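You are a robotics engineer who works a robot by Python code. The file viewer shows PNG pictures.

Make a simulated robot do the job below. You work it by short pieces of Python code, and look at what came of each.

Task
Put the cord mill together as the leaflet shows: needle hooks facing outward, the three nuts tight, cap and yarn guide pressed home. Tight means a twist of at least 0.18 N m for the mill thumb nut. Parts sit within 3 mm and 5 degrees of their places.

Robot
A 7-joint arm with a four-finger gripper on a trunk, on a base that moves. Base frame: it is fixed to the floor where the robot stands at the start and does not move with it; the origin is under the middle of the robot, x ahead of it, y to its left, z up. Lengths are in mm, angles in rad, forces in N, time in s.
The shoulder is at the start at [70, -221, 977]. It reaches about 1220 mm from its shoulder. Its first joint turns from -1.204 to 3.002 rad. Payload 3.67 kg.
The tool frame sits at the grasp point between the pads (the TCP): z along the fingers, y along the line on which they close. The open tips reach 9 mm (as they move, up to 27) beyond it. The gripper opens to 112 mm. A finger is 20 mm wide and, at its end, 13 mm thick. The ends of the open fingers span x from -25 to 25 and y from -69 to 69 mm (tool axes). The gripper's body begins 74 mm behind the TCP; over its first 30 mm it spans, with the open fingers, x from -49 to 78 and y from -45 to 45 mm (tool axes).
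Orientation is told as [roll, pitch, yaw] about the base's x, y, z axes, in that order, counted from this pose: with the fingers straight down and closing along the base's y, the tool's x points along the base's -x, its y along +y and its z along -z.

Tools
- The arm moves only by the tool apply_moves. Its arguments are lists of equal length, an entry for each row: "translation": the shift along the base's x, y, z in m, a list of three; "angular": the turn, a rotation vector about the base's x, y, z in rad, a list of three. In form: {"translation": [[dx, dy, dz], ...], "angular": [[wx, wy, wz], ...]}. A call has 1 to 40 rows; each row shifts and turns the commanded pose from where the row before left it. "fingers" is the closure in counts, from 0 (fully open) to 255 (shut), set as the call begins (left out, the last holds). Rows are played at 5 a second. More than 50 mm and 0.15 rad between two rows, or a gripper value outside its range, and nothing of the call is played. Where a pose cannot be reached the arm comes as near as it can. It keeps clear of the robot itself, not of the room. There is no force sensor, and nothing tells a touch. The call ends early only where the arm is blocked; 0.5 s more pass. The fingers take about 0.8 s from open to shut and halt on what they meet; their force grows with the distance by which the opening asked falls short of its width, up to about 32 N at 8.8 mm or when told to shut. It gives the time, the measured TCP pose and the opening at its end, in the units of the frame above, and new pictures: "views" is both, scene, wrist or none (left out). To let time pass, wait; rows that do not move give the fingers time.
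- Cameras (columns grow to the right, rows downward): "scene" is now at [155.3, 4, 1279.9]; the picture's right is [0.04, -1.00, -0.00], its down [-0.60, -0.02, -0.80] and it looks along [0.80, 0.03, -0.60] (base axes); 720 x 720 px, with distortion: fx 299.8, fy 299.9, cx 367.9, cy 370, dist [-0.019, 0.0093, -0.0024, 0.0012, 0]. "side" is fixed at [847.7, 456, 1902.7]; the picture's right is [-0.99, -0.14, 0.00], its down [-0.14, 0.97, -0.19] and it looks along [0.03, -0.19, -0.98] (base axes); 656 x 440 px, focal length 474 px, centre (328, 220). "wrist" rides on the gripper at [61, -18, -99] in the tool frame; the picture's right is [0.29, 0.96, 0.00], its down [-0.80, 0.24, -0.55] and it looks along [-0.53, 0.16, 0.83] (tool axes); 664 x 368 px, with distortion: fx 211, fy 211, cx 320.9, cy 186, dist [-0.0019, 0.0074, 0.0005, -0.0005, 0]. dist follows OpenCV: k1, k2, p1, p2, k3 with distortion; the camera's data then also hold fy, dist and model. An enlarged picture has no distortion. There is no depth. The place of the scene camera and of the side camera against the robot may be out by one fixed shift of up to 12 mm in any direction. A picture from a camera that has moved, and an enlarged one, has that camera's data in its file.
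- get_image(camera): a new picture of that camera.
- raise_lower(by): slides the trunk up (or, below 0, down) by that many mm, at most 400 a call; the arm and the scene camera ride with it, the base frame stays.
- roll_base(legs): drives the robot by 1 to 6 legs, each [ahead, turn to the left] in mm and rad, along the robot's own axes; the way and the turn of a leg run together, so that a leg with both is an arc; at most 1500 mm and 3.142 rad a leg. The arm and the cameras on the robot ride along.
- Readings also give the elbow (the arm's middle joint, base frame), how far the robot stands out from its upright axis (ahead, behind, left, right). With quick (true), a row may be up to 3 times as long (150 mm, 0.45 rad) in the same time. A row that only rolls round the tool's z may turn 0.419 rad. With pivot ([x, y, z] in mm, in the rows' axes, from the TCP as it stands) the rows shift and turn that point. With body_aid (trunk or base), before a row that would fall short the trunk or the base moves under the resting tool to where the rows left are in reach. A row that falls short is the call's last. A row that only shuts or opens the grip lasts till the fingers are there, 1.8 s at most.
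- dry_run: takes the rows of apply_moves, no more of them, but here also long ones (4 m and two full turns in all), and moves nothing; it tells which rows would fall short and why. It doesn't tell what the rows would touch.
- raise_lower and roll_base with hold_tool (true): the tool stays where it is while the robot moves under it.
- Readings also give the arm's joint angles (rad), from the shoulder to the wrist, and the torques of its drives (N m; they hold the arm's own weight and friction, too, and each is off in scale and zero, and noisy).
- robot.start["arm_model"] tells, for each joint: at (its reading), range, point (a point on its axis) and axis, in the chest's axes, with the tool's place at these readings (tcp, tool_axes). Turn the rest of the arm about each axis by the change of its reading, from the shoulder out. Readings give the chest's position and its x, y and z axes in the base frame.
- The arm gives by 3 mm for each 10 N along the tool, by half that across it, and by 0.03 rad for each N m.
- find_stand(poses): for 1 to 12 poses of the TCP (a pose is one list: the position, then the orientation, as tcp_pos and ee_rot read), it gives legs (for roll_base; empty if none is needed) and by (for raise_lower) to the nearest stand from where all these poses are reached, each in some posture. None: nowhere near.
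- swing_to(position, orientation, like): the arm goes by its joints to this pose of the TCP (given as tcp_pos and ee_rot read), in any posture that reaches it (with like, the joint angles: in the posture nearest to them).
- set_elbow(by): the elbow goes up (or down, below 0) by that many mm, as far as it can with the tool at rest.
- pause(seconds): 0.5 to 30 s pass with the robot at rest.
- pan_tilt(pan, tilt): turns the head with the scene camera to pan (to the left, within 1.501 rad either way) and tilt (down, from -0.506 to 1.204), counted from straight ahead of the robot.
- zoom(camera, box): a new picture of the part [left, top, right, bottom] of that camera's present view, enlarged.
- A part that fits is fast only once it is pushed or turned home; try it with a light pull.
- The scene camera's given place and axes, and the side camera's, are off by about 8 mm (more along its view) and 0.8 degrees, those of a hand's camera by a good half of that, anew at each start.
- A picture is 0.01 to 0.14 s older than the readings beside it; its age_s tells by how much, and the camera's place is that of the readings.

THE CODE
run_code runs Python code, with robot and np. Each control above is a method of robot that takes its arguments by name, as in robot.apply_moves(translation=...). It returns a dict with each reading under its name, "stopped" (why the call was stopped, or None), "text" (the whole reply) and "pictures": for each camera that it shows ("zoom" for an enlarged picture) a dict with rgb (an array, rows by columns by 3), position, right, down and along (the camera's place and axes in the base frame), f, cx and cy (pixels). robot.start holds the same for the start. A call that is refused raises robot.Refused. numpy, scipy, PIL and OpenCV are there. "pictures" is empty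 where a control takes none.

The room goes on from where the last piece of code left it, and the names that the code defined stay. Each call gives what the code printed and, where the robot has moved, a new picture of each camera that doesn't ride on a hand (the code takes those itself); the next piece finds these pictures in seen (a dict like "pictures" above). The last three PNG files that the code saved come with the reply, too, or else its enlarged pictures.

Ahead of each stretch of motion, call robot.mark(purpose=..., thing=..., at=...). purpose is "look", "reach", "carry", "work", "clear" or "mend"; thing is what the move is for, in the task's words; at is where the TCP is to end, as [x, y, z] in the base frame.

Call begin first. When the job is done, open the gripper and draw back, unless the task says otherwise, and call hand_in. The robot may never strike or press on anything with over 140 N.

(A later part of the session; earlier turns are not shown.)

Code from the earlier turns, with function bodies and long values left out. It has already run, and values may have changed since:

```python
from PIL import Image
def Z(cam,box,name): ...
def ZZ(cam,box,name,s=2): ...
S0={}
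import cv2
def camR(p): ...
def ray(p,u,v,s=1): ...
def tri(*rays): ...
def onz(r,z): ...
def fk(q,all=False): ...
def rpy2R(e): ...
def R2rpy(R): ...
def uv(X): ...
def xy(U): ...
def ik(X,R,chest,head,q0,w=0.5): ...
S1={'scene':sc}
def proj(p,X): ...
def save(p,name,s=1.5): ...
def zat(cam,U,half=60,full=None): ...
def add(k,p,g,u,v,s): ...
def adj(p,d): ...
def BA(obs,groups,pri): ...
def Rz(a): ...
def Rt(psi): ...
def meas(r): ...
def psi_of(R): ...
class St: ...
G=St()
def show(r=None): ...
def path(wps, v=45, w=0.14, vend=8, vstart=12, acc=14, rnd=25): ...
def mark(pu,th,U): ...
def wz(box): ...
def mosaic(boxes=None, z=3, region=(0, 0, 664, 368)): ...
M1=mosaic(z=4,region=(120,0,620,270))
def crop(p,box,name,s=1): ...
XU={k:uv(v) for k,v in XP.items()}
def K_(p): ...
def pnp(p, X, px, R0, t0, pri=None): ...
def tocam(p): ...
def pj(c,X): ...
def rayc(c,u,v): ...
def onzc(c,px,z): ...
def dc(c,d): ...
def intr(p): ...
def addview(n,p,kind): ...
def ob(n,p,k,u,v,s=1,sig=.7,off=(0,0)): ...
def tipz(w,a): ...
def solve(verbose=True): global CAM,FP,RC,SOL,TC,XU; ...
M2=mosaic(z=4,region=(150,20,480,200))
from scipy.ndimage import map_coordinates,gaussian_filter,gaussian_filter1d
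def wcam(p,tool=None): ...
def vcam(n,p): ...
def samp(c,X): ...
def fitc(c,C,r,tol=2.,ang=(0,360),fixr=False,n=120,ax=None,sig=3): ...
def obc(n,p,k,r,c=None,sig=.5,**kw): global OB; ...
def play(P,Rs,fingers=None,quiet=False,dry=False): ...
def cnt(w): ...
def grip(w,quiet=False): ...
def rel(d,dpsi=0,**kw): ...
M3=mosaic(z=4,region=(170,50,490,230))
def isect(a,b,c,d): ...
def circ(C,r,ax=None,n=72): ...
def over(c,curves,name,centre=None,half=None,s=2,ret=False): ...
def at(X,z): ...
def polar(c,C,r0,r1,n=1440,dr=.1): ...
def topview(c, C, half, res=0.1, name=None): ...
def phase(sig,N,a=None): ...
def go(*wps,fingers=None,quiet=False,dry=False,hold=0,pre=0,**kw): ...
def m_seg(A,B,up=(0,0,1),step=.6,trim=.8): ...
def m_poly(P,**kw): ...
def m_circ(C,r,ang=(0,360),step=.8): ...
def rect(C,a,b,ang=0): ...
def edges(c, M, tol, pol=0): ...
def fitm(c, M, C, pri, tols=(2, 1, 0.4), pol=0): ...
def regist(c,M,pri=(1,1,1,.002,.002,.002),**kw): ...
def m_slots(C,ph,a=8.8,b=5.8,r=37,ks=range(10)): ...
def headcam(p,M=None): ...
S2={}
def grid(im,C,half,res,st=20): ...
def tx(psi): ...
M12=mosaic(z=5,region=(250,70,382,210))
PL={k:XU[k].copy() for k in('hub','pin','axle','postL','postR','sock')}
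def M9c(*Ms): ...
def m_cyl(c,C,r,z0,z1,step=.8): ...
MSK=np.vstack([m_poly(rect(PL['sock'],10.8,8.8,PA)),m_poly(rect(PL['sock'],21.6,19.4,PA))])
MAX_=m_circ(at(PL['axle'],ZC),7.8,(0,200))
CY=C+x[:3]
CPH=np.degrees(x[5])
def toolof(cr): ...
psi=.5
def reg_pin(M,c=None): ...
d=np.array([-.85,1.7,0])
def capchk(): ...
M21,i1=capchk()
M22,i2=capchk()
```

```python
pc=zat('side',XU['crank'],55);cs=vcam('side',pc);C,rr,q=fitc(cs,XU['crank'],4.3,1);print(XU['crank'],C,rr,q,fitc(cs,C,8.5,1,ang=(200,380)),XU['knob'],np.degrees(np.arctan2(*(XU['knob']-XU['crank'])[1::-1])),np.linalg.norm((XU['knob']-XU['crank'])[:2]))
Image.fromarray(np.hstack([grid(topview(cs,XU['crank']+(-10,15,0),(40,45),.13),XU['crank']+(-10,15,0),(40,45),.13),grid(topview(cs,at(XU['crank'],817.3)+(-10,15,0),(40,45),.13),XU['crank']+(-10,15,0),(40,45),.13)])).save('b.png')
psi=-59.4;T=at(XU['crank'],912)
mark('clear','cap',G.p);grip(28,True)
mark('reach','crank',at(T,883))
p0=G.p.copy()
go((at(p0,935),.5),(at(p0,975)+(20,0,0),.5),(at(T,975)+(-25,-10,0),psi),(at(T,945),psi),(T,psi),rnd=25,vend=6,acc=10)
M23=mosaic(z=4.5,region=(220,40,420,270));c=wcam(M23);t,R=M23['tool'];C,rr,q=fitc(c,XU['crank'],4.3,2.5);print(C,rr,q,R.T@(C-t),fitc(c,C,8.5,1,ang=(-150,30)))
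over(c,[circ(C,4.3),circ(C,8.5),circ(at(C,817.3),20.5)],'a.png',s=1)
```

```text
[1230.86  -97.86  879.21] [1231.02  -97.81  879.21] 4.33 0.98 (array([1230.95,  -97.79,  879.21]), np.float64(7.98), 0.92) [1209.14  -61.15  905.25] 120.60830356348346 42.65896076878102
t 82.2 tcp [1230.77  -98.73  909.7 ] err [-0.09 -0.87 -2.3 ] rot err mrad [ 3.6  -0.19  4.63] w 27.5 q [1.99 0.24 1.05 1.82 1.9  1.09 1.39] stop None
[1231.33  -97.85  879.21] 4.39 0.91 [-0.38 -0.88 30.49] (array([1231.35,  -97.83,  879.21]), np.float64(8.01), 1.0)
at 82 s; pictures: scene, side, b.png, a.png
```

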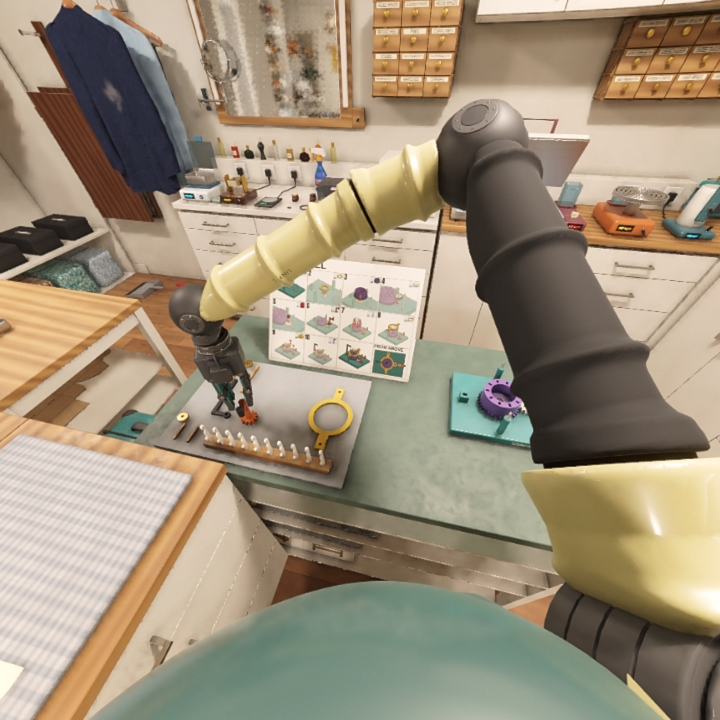

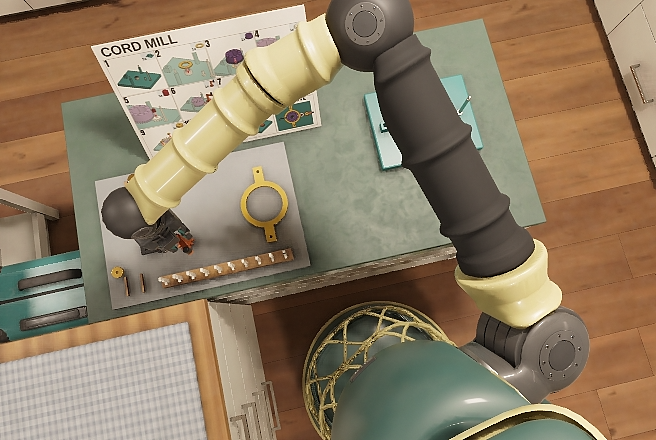

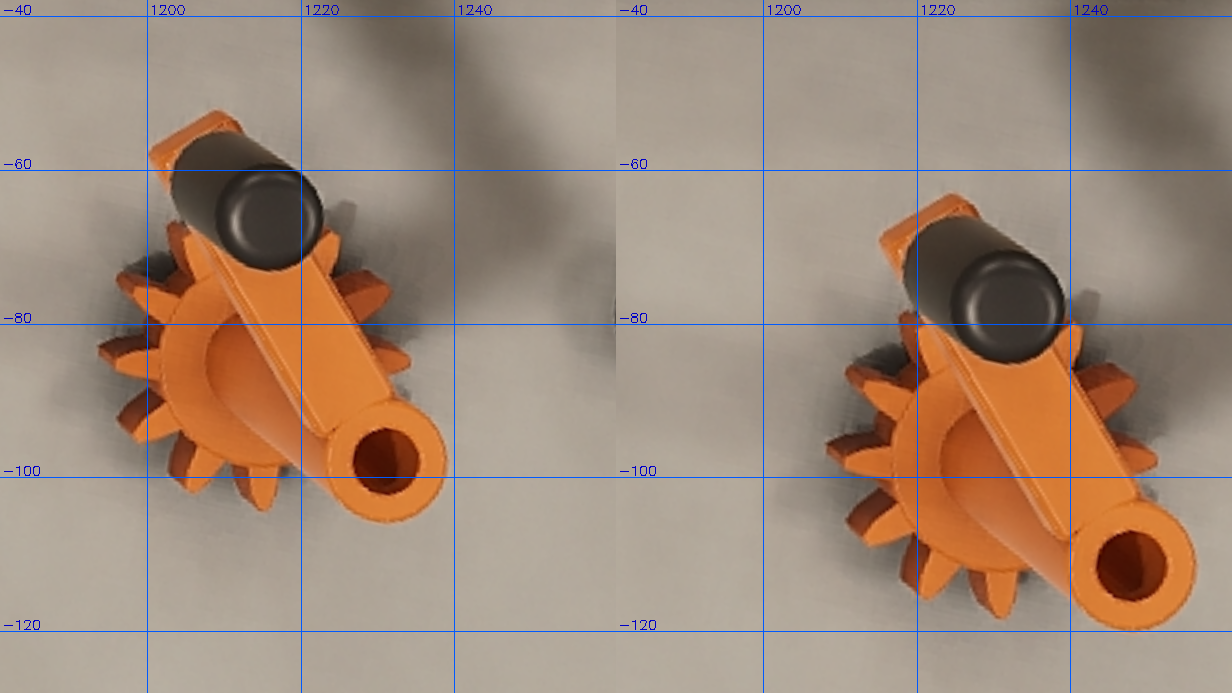

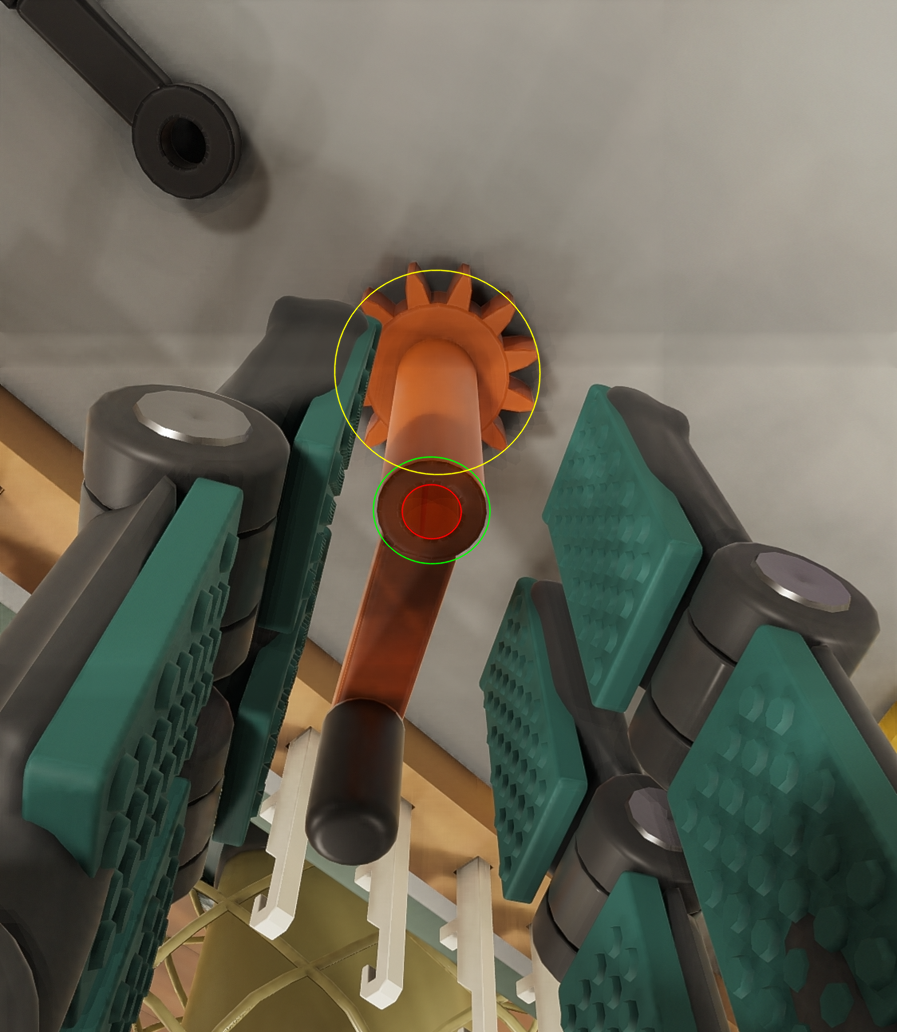

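```python
e=R.T@(C-t);d=R@np.array([e[0],e[1],0]);d[2]=0
go((G.p+d+(0,0,-5),psi-.2),(G.p+d+(0,0,-26),psi-.2),v=12,vstart=5,vend=4,rnd=2)
grip(0)
M24=mosaic(z=6,region=(255,60,366,250));c=wcam(M24);t,R=M24['tool'];C,rr,q=fitc(c,t+R@np.array([0,0,4.5]),4.35,1.5);print(C,rr,q,R.T@(C-t))
Cg,rr,q=fitc(c,C-(0,0,62),14.3,1.2,ang=(-130,20));print(Cg,rr,q,R.T@(Cg-t))
over(c,[circ(C,4.3),circ(C,8),circ(Cg,14.3)],'a.png',s=.9)
```

```text
t 83.1 tcp [1230.44  -97.32  887.  ] err [-0.98 -0.24  1.  ] rot err mrad [ 2.38 -2.08 -2.88] w 27.5 q [1.96 0.22 1.03 1.82 1.88 1.06 1.42] stop None
t 83.6 tcp [1230.33  -97.61  886.8 ] err [-1.08 -0.52  0.8 ] rot err mrad [ 2.38 -2.08 -2.88] w 11.8 q [1.96 0.22 1.03 1.82 1.88 1.06 1.41] stop None
[1230.62  -97.53  882.3 ] 4.35 0.93 [ 0.08 -0.28  4.5 ]
[1230.27  -95.18  820.3 ] 16.57 0.4 [-2.06 -0.96 66.51]
at 84 s; pictures: scene, side, a.png
```

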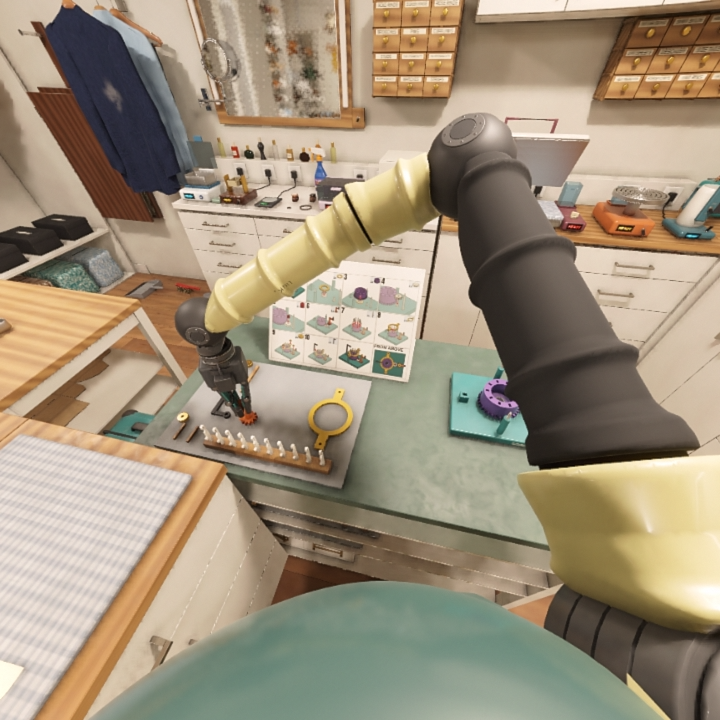

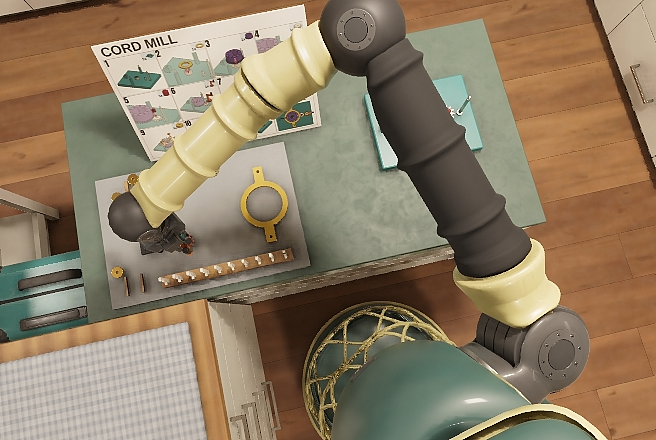

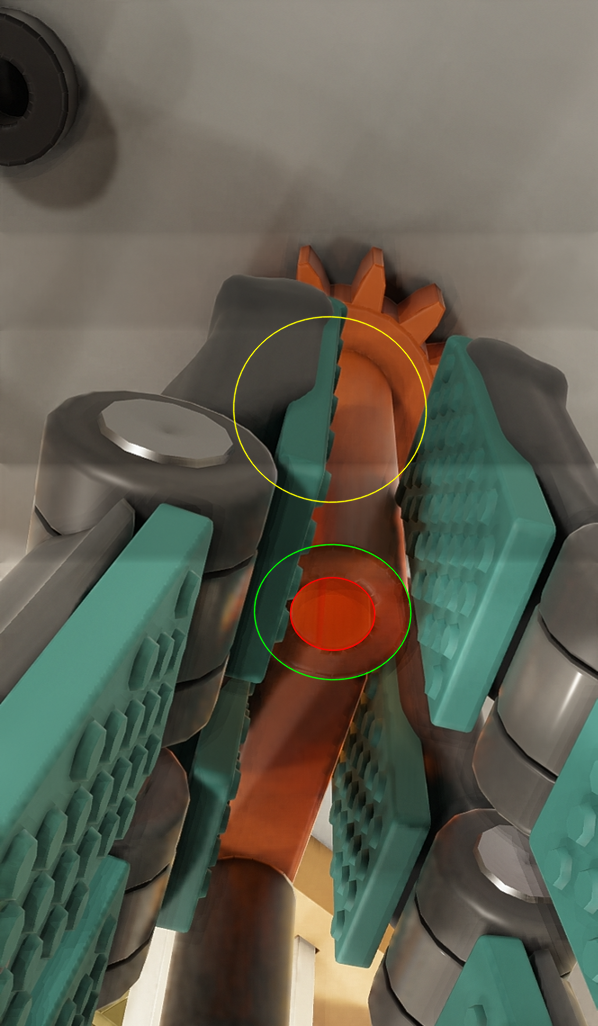

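```python
c12=wcam(M12);Ci=np.array([1385.83,-185.01,817.53]);Ci=fitc(c12,Ci,4.3,1)[0]
hw={}
for r_ in (15,16,17,18,19,20):
    a=np.radians(np.linspace(-12,12,241));o=[]
    for k in (7,8):
        b=a+np.radians(.68+30*k);I=samp(c12,Ci+r_*np.c_[np.cos(b),np.sin(b),0*b]).sum(1);g=np.abs(gaussian_filter1d(I,2,order=1));o.append(r_*(a[120+g[120:].argmax()]-a[g[:120].argmax()])/2)
    hw[r_]=np.round(o,2)
print(hw)
TP=np.array([(14.6,2.35),(17.5,1.9),(20.45,.8)])
def m_teeth(C,ph,ks):
    o=[]
    for k in ks:
        Rk=Rz(np.radians(ph+30*k));P=[np.array(C)+Rk@np.array([x,s*y,0]) for s,L in((-1,TP),(1,TP[::-1])) for x,y in L]
        o+=[m_seg(P[i],P[i+1],step=.3,trim=.25) for i in range(5)]
    return np.vstack(o)
print('idler',fitm(c12,m_teeth(Ci,.68,range(12)),Ci,(.5,.5,.01,1e-4,1e-4,.02),tols=(.8,.4)))
Cg=t+R@np.array([0,-.2,66.5]);x,q=fitm(c,m_teeth(Cg,psi_of(R),(-2,-1,0,1)),Cg,(1,1,.01,1e-4,1e-4,.02),tols=(1.2,.6,.3));Cg=Cg+x[:3];print(R.T@(Cg-t),np.degrees(x[5]),q)
GH=R.T@(Cg-t);GPH=np.degrees(x[5])
over(c,[p_[None,:3] for p_ in m_teeth(Cg,psi_of(R)+GPH,(-2,-1,0,1))[::5]],'a.png',Cg+12*tx(psi),(130,110),4)
```

```text
{15: array([2.06, 2.08]), 16: array([1.94, 1.94]), 17: array([1.8 , 1.82]), 18: array([1.65, 1.68]), 19: array([1.24, 1.33]), 20: array([0.8 , 0.99])}
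idler (array([-0.07, -0.09, -0.  , -0.  ,  0.  ,  0.01]), 0.48)
[-0.24  0.06 66.5 ] 0.29943449959761564 0.44
at 84 s; pictures: a.png
```

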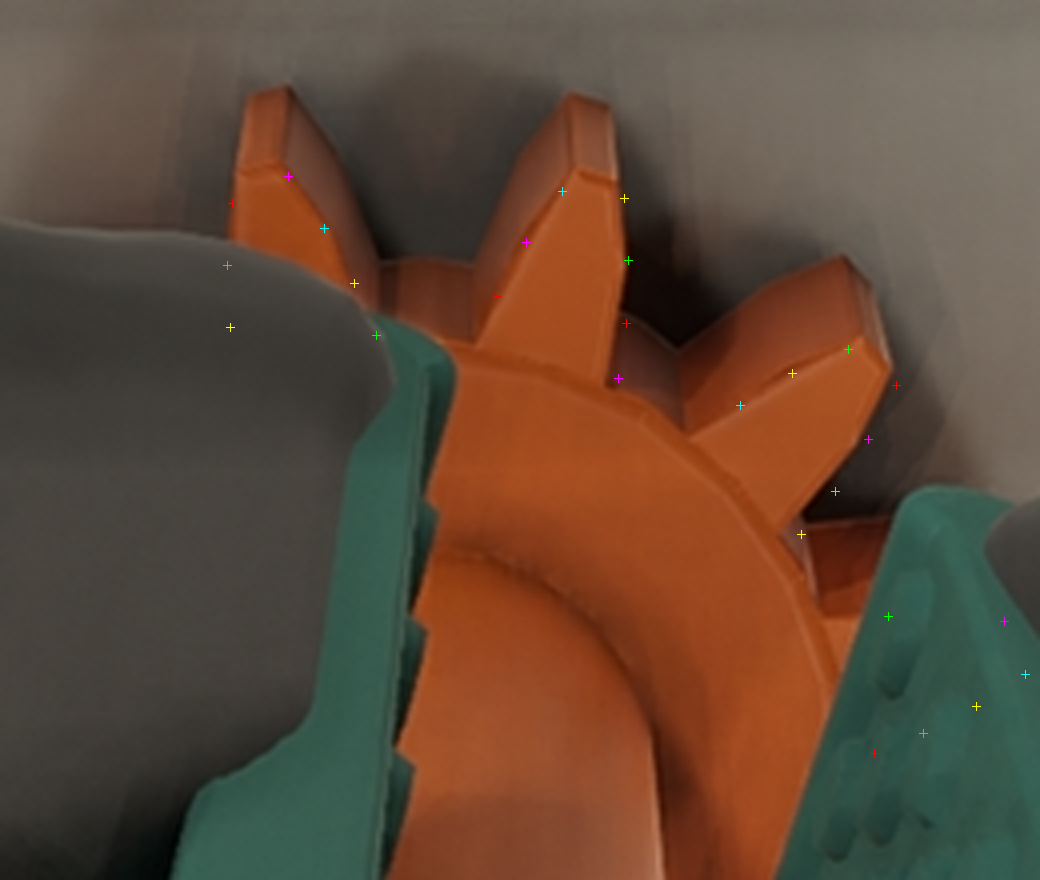

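```python
TP=np.array([(14.6,2.12),(18,1.66),(20.5,.65)])
x,q=fitm(c,m_teeth(Cg,psi_of(R),(-2,-1,0,1)),Cg,(1,1,.01,1e-4,1e-4,.02),tols=(.6,.3));Cg=Cg+x[:3];GH=R.T@(Cg-t);GPH=np.degrees(x[5]);print(GH,GPH,q)
psi=0.2;T=at(PL['axle'],992)+(-.5,1,0)
mark('carry','crank',at(T,903))
p0=G.p.copy()
go((at(p0,930),G.psi),(at(p0,1010)+(-30,-10,0),-55),(at(T,1012),psi),(T,psi),rnd=40,vend=4,acc=9)
M25=mosaic(z=4.5,region=(200,0,480,230));c=wcam(M25)
cr,x,q=regist(c,M9c(m_slots(CY,CPH,r=37.1,ks=(3,4,5,6,7)),m_circ(CY,29,(90,270)),m_circ(PL['hub'],11)),pri=(1.5,1.5,1.5,.002,.002,.002),tols=(3,1.5,.7,.4));t2,R2=toolof(cr);print(x,q,t2,t2-G.p)
Cg=t2+R2@GH;x,q=fitm(cr,m_teeth(Cg,psi_of(R2),(-2,-1,0,1)),Cg,(1,1,.01,1e-4,1e-4,.02),tols=(.8,.4));Cg=Cg+x[:3];print(x,q,'bottom-axle',Cg+R2@np.array([0,0,10.5])-PL['axle'],'tilt',R2[:,2]*1e3)
over(cr,[circ(CY,45),circ(Cg,14.3),circ(at(PL['pin'],848.6),7.3),circ(PL['axle'],3)],'a.png',s=.8)
pm=zat('scene',(570,-266,890),60);ch=headcam(pm,M9c(m_slots(CY,CPH,r=37.1),MAX_));over(ch,[circ(Cg,20.5),circ(PL['axle'],2.5),circ(at(PL['pin'],851.5),3.7)],'b.png',at(PL['axle'],890),150,3)
```

```text
[ 0.02 -0.25 66.5 ] -0.31053885751322086 0.66
t 88.6 tcp [ 529.02 -264.98  990.4 ] err [-0.14  0.26 -1.6 ] rot err mrad [-1.   4.  -5.4] w 11.8 q [ 2.42  1.85  0.99  2.2   1.55  1.9  -0.62] stop None
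[-0.25  1.32 -0.16 -0.16  1.29 -0.87] 0.65 [ 529.41 -266.33  990.48] [ 0.25 -1.1  -1.52]
[ 0.07  0.03 -0.    0.    0.   -0.01] 0.66 bottom-axle [-0.37  0.12  4.26] tilt [   -2.72    -0.84 -1000.  ]
headreg [ 0.01 -0.12  0.23 -0.69  0.24  0.14] 0.31
at 89 s; pictures: scene, side, a.png, b.png
```

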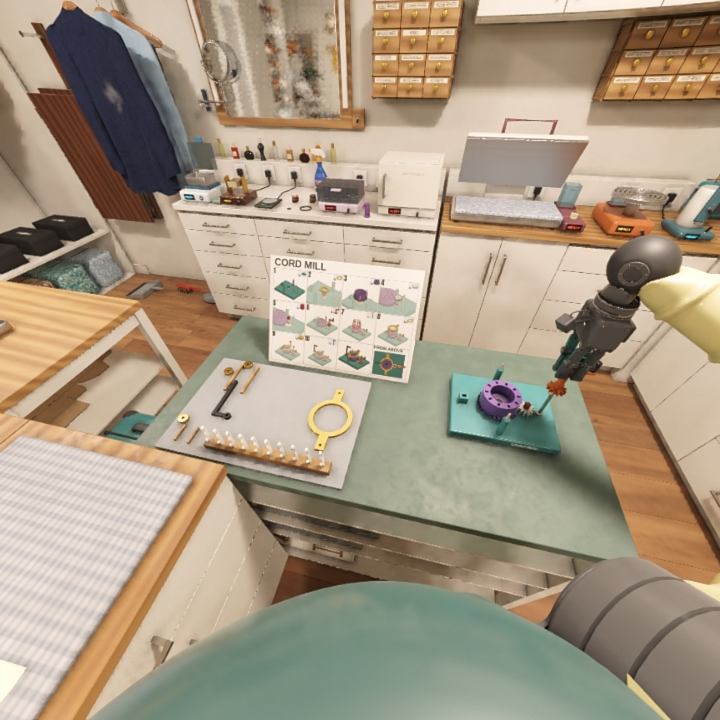

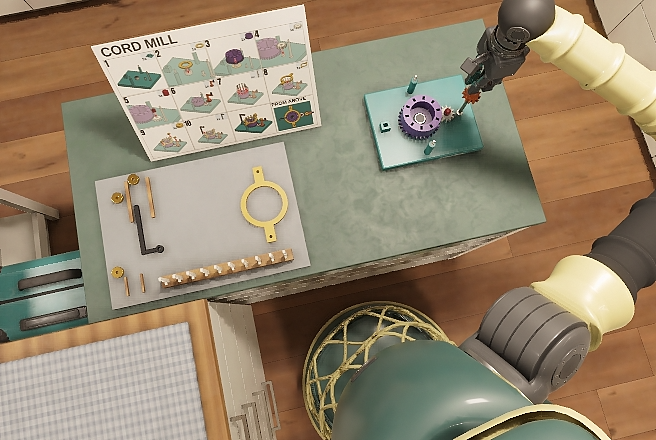

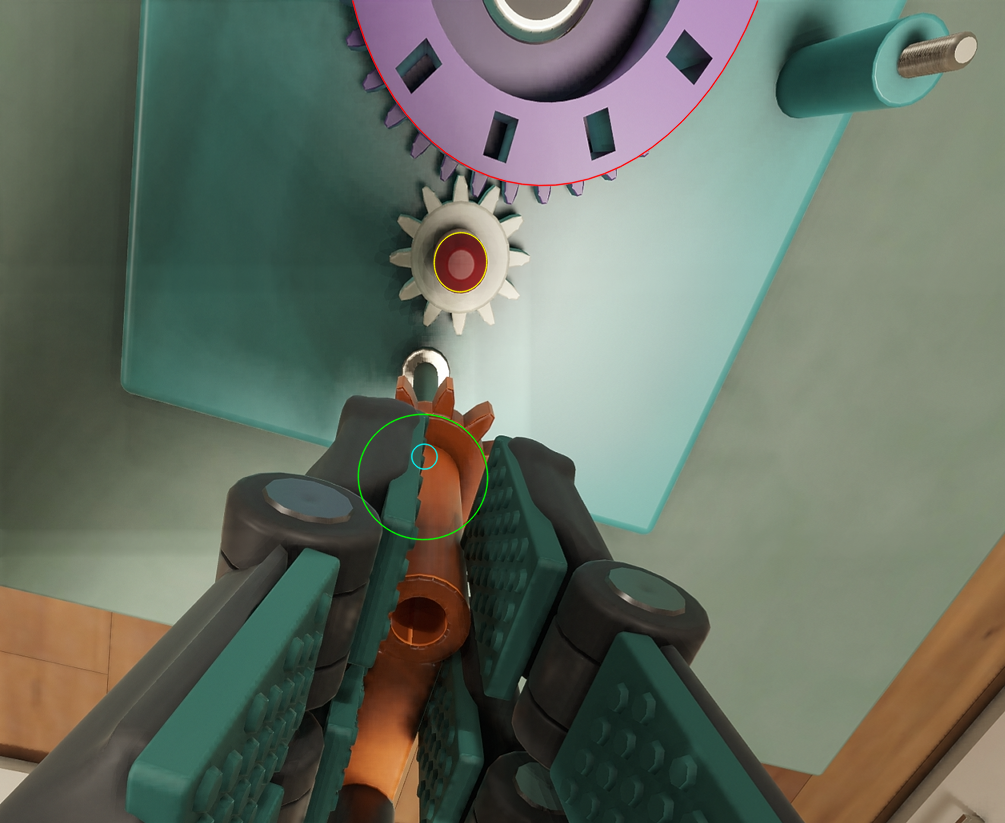

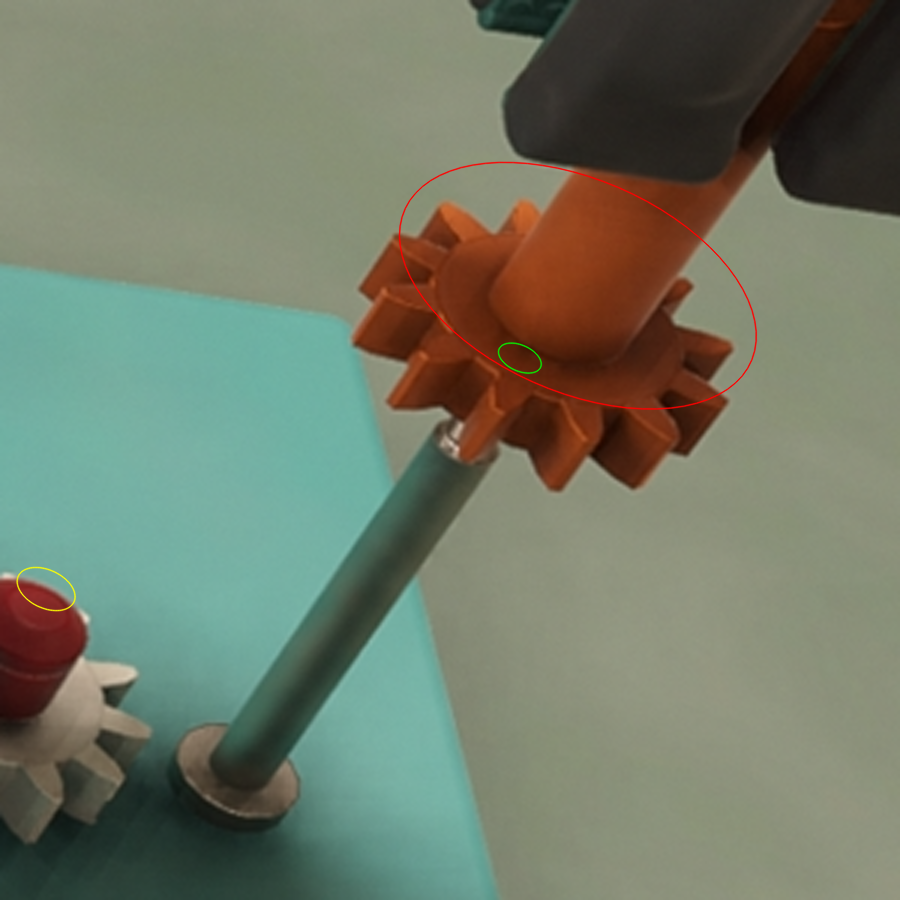

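```python
print('idler phase',phase(polar(cr,at(PL['pin'],837.3),16.5,19.5).mean(2).mean(0),12),'crank',psi_of(R2)+np.degrees(x[5]))
SC1=tocam(S1['a'])
def headcam(p,M=None,quiet=False):
    c=tocam(p);c0=CAM['sc1'];Rr=c['R'].T@SC1['R']
    c=dict(c,t=c0['t']+(c['t']-SC1['t']),R=c0['R']@Rr.T)
    ch,x,q=regist(c,M9c(MSK,MAX_) if M is None else M,pri=(1,1,1,.002,.002,.002),tols=(3,1.5,.7,.4))
    if not quiet: print('headreg',x,q,'moved',tocam(p)['t']-SC1['t'])
    return ch
ch=headcam(pm,M9c(m_slots(CY,CPH,r=37.1),MAX_))
d=np.array([.35,-.1,0]);go((G.p+d+(0,0,-3),.7),(G.p+d+(0,0,-20),.7),v=5,vstart=3,vend=5,rnd=1)
rel((0,0,-54),v=14,vstart=6,vend=4)
M26=mosaic(z=4.5,region=(220,0,367,300));cr,t2,R2=reg_pin(M26)
Cg=t2+R2@GH;x,q=fitm(cr,m_teeth(Cg,psi_of(R2),(-2,-1,0,1)),Cg,(1,1,.01,1e-4,1e-4,.02),tols=(.8,.4));Cg=Cg+x[:3];print(x,q,'gear top',Cg,Cg-PL['axle'],'crank',psi_of(R2)+np.degrees(x[5]),G.r['joint torques'])
over(cr,[circ(CY,45),circ(Cg,14.3)],'a.png',s=.8)
```

```text
idler phase (14.76, 17.17) crank -0.5118989896925832
headreg [ 0.24 -0.36  0.4   0.3  -0.26 -0.66] 0.97 moved [-0.84 -0.54  5.3 ]
t 90.1 tcp [ 528.74 -264.87  971.7 ] err [-0.77  0.46 -0.3 ] rot err mrad [ 2.04 -2.97  3.88] w 11.8 q [ 2.41  1.86  0.97  2.2   1.52  1.87 -0.65] stop None
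t 91.5 tcp [ 529.3  -264.23  915.8 ] err [-0.21  1.1  -2.2 ] rot err mrad [-0.97 -2.01  5.87] w 11.8 q [ 2.36  1.89  0.9   2.21  1.45  1.78 -0.67] stop None
reg [ 0.    1.98 -0.45  0.53  0.1   0.16] 0.37 true tool [ 529.31 -266.25  916.25] -cmd [-0.2  -0.92 -1.75] 1.0277072183546716
[ 0.11 -0.06 -0.    0.    0.   -0.  ] 0.65 gear top [ 529.58 -266.16  849.75] [ -0.08   0.07 -59.48] crank 0.7463502451486801 [8.64, -15.54, 21.55, 4.02, -0.35, 0.59, 0.33]
at 92 s; pictures: scene, side, a.png
```

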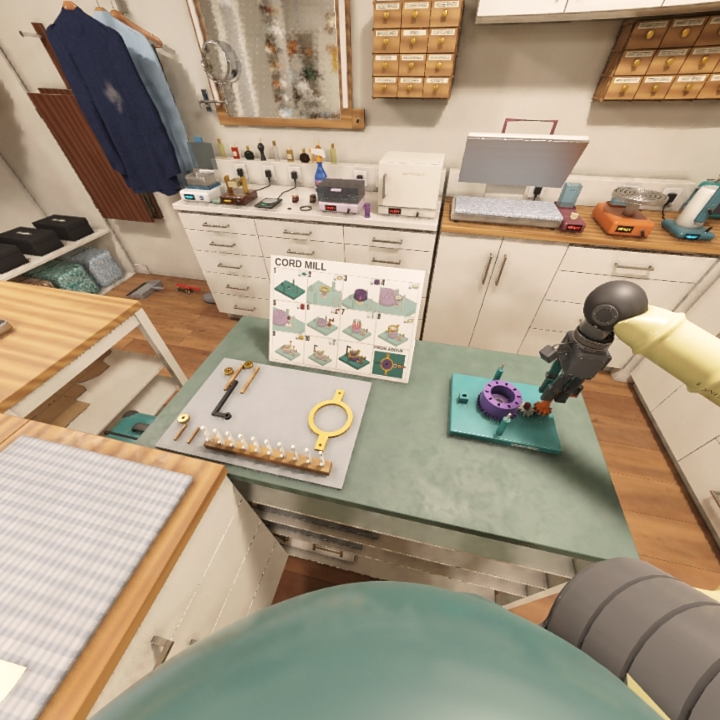

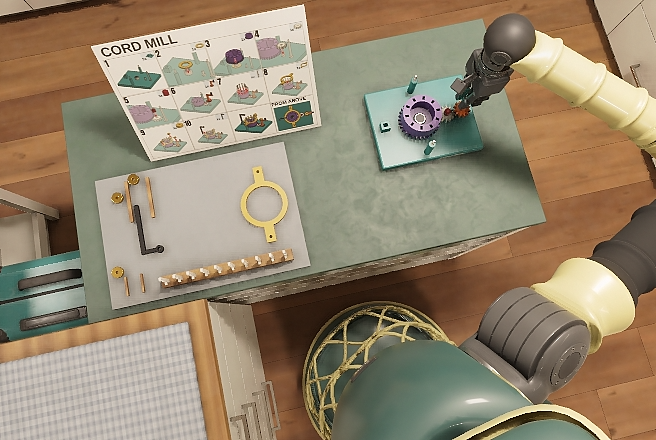

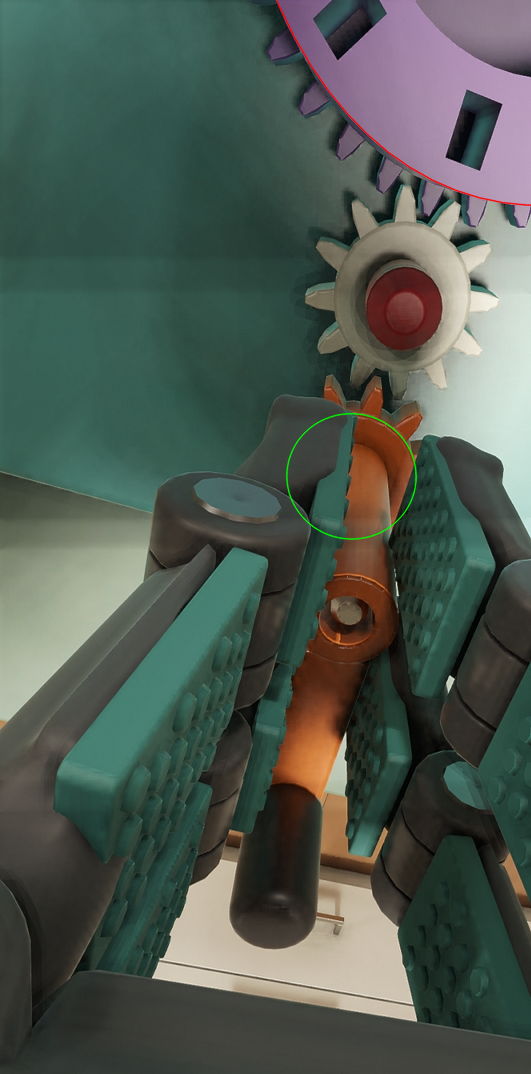

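```python
rel((0,0,-12.8),v=4,vstart=3,vend=3)
M27=mosaic(z=4.5,region=(220,0,367,300));cr,t2,R2=reg_pin(M27)
Cg=t2+R2@GH;x,q=fitm(cr,m_teeth(Cg,psi_of(R2),(-2,-1,0,1)),Cg,(1,1,.01,1e-4,1e-4,.02),tols=(.8,.4));Cg=Cg+x[:3];print(x,q,'gear top',Cg,'crank',psi_of(R2)+np.degrees(x[5]),G.r['joint torques'])
over(cr,[circ(CY,45),circ(Cg,14.3)],'a.png',s=.8)
S2['rack']=zat('scene',(1150,-16,850),60);S2['rackL']=zat('scene',(1240,-16,850),60);S2['rackR']=zat('scene',(1060,-16,850),60)
S2['srR']=zat('side',(1070,-16,850),55);S2['srL']=zat('side',(1220,-16,850),55)
c3=wcam(M3);c2=vcam('M2',M2)
crop(M3,(0,0,1280,520),'b.png',1.2)
```

```text
t 92.5 tcp [ 529.64 -265.31  906.1 ] err [0.14 0.02 0.9 ] rot err mrad [1.   0.01 3.88] w 11.8 q [ 2.35  1.89  0.88  2.21  1.43  1.75 -0.67] stop None
reg [-0.16  1.28  1.71  0.34  0.08 -0.26] 0.33 true tool [ 529.82 -266.64  904.39] -cmd [ 0.31 -1.31 -0.81] 0.9368436258255243
[ 0.06  0.06  0.   -0.   -0.   -0.01] 0.78 gear top [ 529.9  -266.29  837.89] crank 0.3319006011525335 [7.99, -17.16, 19.12, 3.3, 0.07, -0.34, 0.26]
at 93 s; pictures: scene, side, a.png, b.png
```

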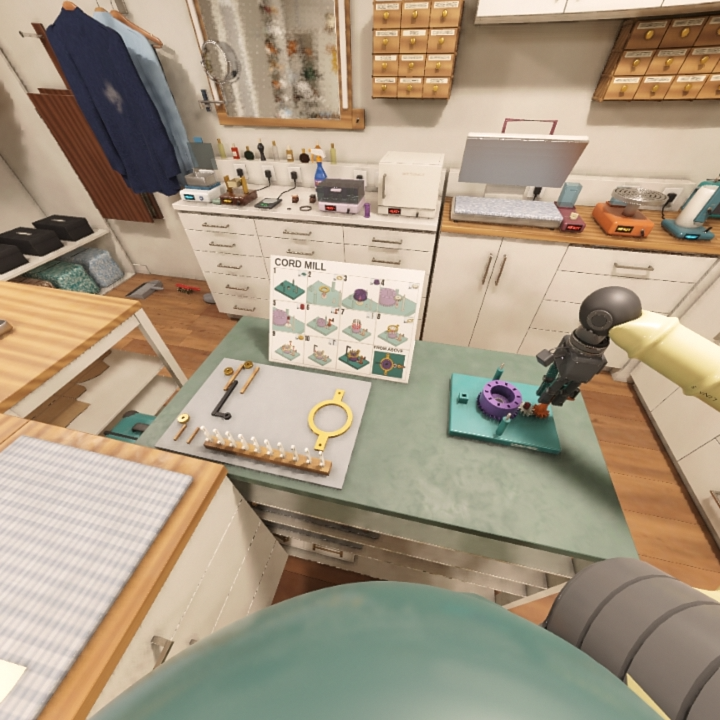

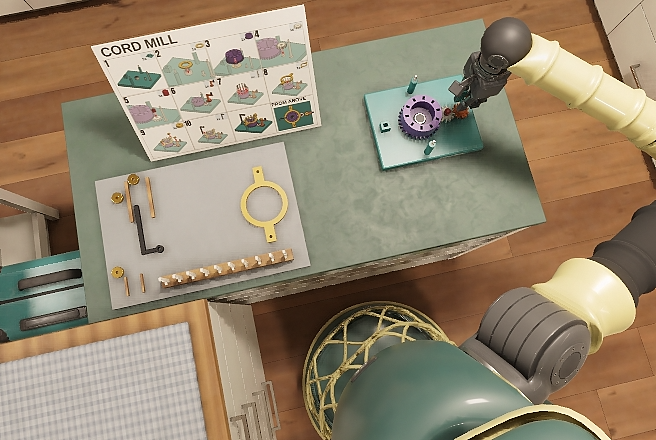

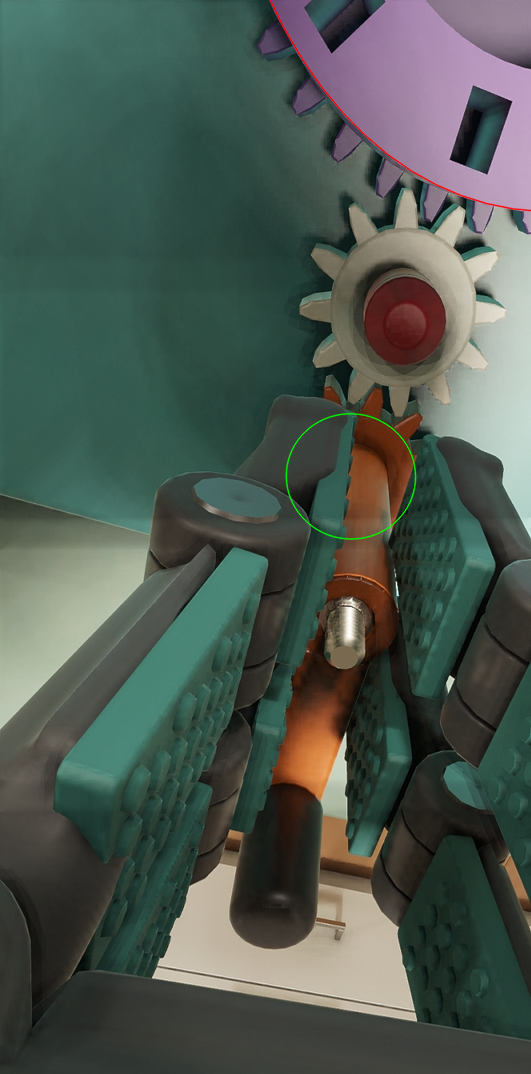

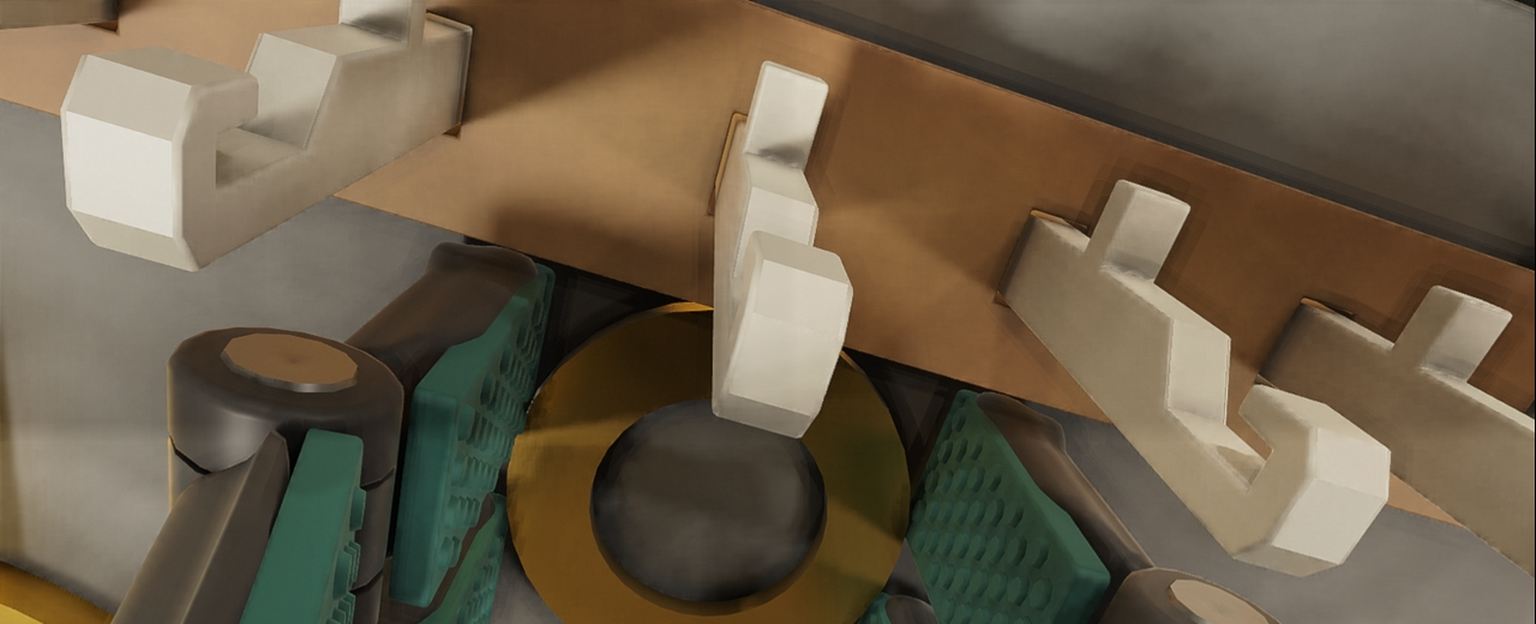

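```python
print(XU['rackA'],XU['rackB'])
def sideview(c,u,v0,v1,z0,z1,res=.08):
    V,Zz=np.meshgrid(np.arange(v0,v1,res),np.arange(z1,z0,-res));im=np.nan_to_num(samp(c,np.stack([0*V+u,V,Zz],-1))).astype(np.uint8)
    for z in range(int(np.ceil(z0/10))*10,int(z1),10):
        y=int((z1-z)/res);cv2.line(im,(0,y),(25,y),(255,0,0),1);cv2.putText(im,str(z),(0,y-2),0,.4,(255,0,0),1)
    for v in range(int(np.ceil(v0/5))*5,int(v1),5):
        x=int((v-v0)/res);cv2.line(im,(x,0),(x,im.shape[0]),(255,0,0) if v%10==0 else (0,0,255),1)
    return im
c1=vcam('M1',M1);c2=vcam('M2',M2);chd=vcam('sc1',S1['d'])
# top faces of the needles, triangulated
tp={0:((75,90),(996,602)),1:((271,155),(890,580)),2:((456,212),(786,558)),3:((627,264),(681,536)),4:((787,315),(579,516)),5:((937,362),(477,494)),6:((1078,407),(378,474)),7:((1213,450),(279,455)),8:((1343,492),(182,434)),9:((1463,530),(87,414))}
NT={}
for k,(a_,b_) in tp.items():
    NT[k],e=tri(rayc(c1,*a_),rayc(chd,*((np.array(b_)+.5)/1.5-.5)));print(k,NT[k],e)
Image.fromarray(np.hstack([sideview(c1,NT[0][0]+2.5,-30,2,815,892),sideview(c2,NT[3][0]+2.5,-30,2,815,892),sideview(c2,NT[5][0]-2.5,-30,2,815,892),sideview(vcam('sc0',S0['c2']),NT[0][0]-2.5,-30,2,815,892)])).save('a.png')
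```

```text
[994.7  -28.41 825.08] [1293.62   -1.79  825.09]
0 [1009.65  -14.96  882.93] [0.2, 0.2]
1 [1039.39  -15.2   882.44] [0.12, 0.12]
2 [1069.32  -15.2   881.77] [0.5, 0.5]
3 [1099.32  -14.68  882.59] [0.62, 0.62]
4 [1129.03  -14.47  882.43] [0.55, 0.55]
5 [1158.24  -13.83  884.38] [0.41, 0.41]
6 [1187.26  -13.45  885.03] [0.2, 0.2]
7 [1217.13  -13.26  884.52] [0.03, 0.03]
8 [1246.8   -13.17  885.04] [0.02, 0.02]
9 [1276.15  -13.04  885.11] [0.18, 0.18]
at 93 s; pictures: a.png
```

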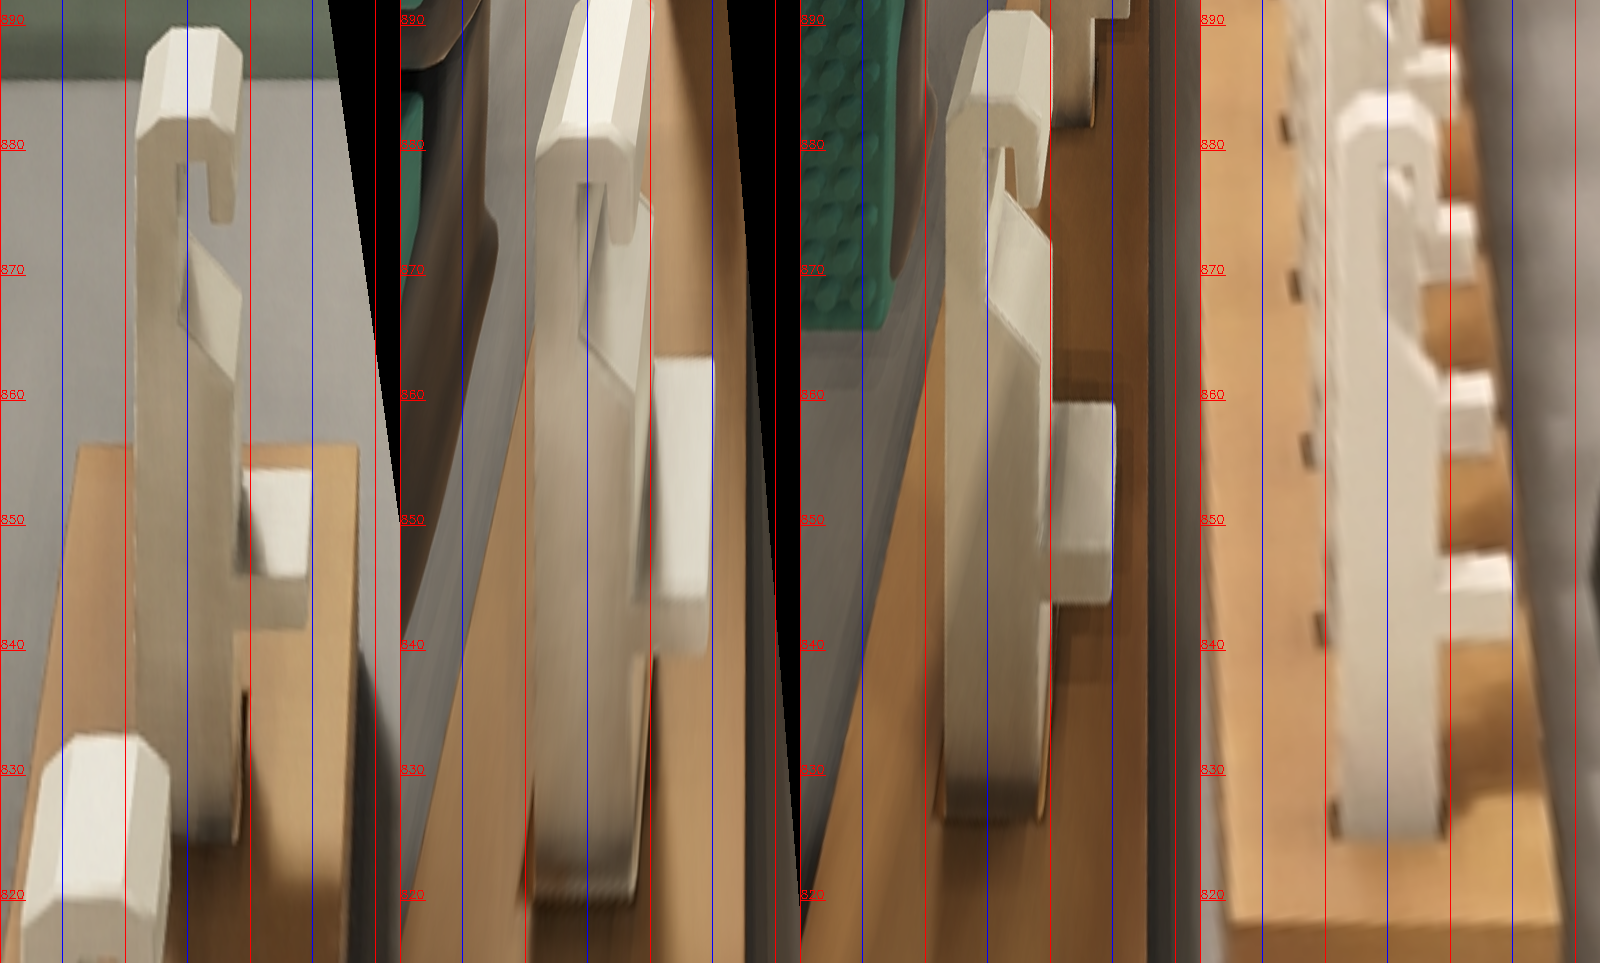

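```python
NU=[np.array([1009.5+29.88*k,-15.0+0.1*k,883.]) for k in range(10)]
NX=20.
mark('clear','crank',G.p);grip(21,True)
psi=-90;T=at(NU[0]-NX*tx(psi),916)
mark('reach','needle 1',at(T,896))
p0=G.p.copy()
go((at(p0,945),G.psi),(at(p0,965)+(25,10,0),-3),(at(T,962)+(-30,-15,0),psi),(at(T,940),psi),rnd=22,vend=10,quiet=True)
go((T,psi),fingers=cnt(12),v=12,vend=4)
M28=mosaic(z=5,region=(200,10,460,215));c=wcam(M28);t,R=M28['tool']
def nframe(top,hook): # needle axes: a toward the hook, b across, c down
    a=tx(hook);return np.array(top,float),np.c_[a,np.cross((0,0,-1),a),(0,0,-1)]
PROF=np.array([(-4,75),(-4,1.8),(-2,0),(2,0),(4,1.8),(4,8.3),(2,8.3),(2,3.4),(-.6,3.4),(-.6,16.5),(4,21.3),(4,37),(10,37),(10,41.5),(4,41.5),(4,75),(-4,75)])
def nwire(o,A): return [o+np.c_[PROF[:,0],0*PROF[:,0]+s*2.5,PROF[:,1]]@A.T for s in(1,-1)]
over(c,nwire(*nframe(NU[0],90))+nwire(*nframe(NU[1],90)),'a.png',s=1);print(G.r['joint angles'])
```

```text
t 98.7 tcp [1008.1     5.05  912.5 ] err [-1.4   0.05 -3.5 ] rot err mrad [1.  0.  0.7] w 12.0 q [2.08 0.52 1.01 2.41 1.68 1.06 2.27] stop None
[2.08, 0.52, 1.014, 2.407, 1.682, 1.063, 2.265]
at 99 s; pictures: scene, side, a.png
```

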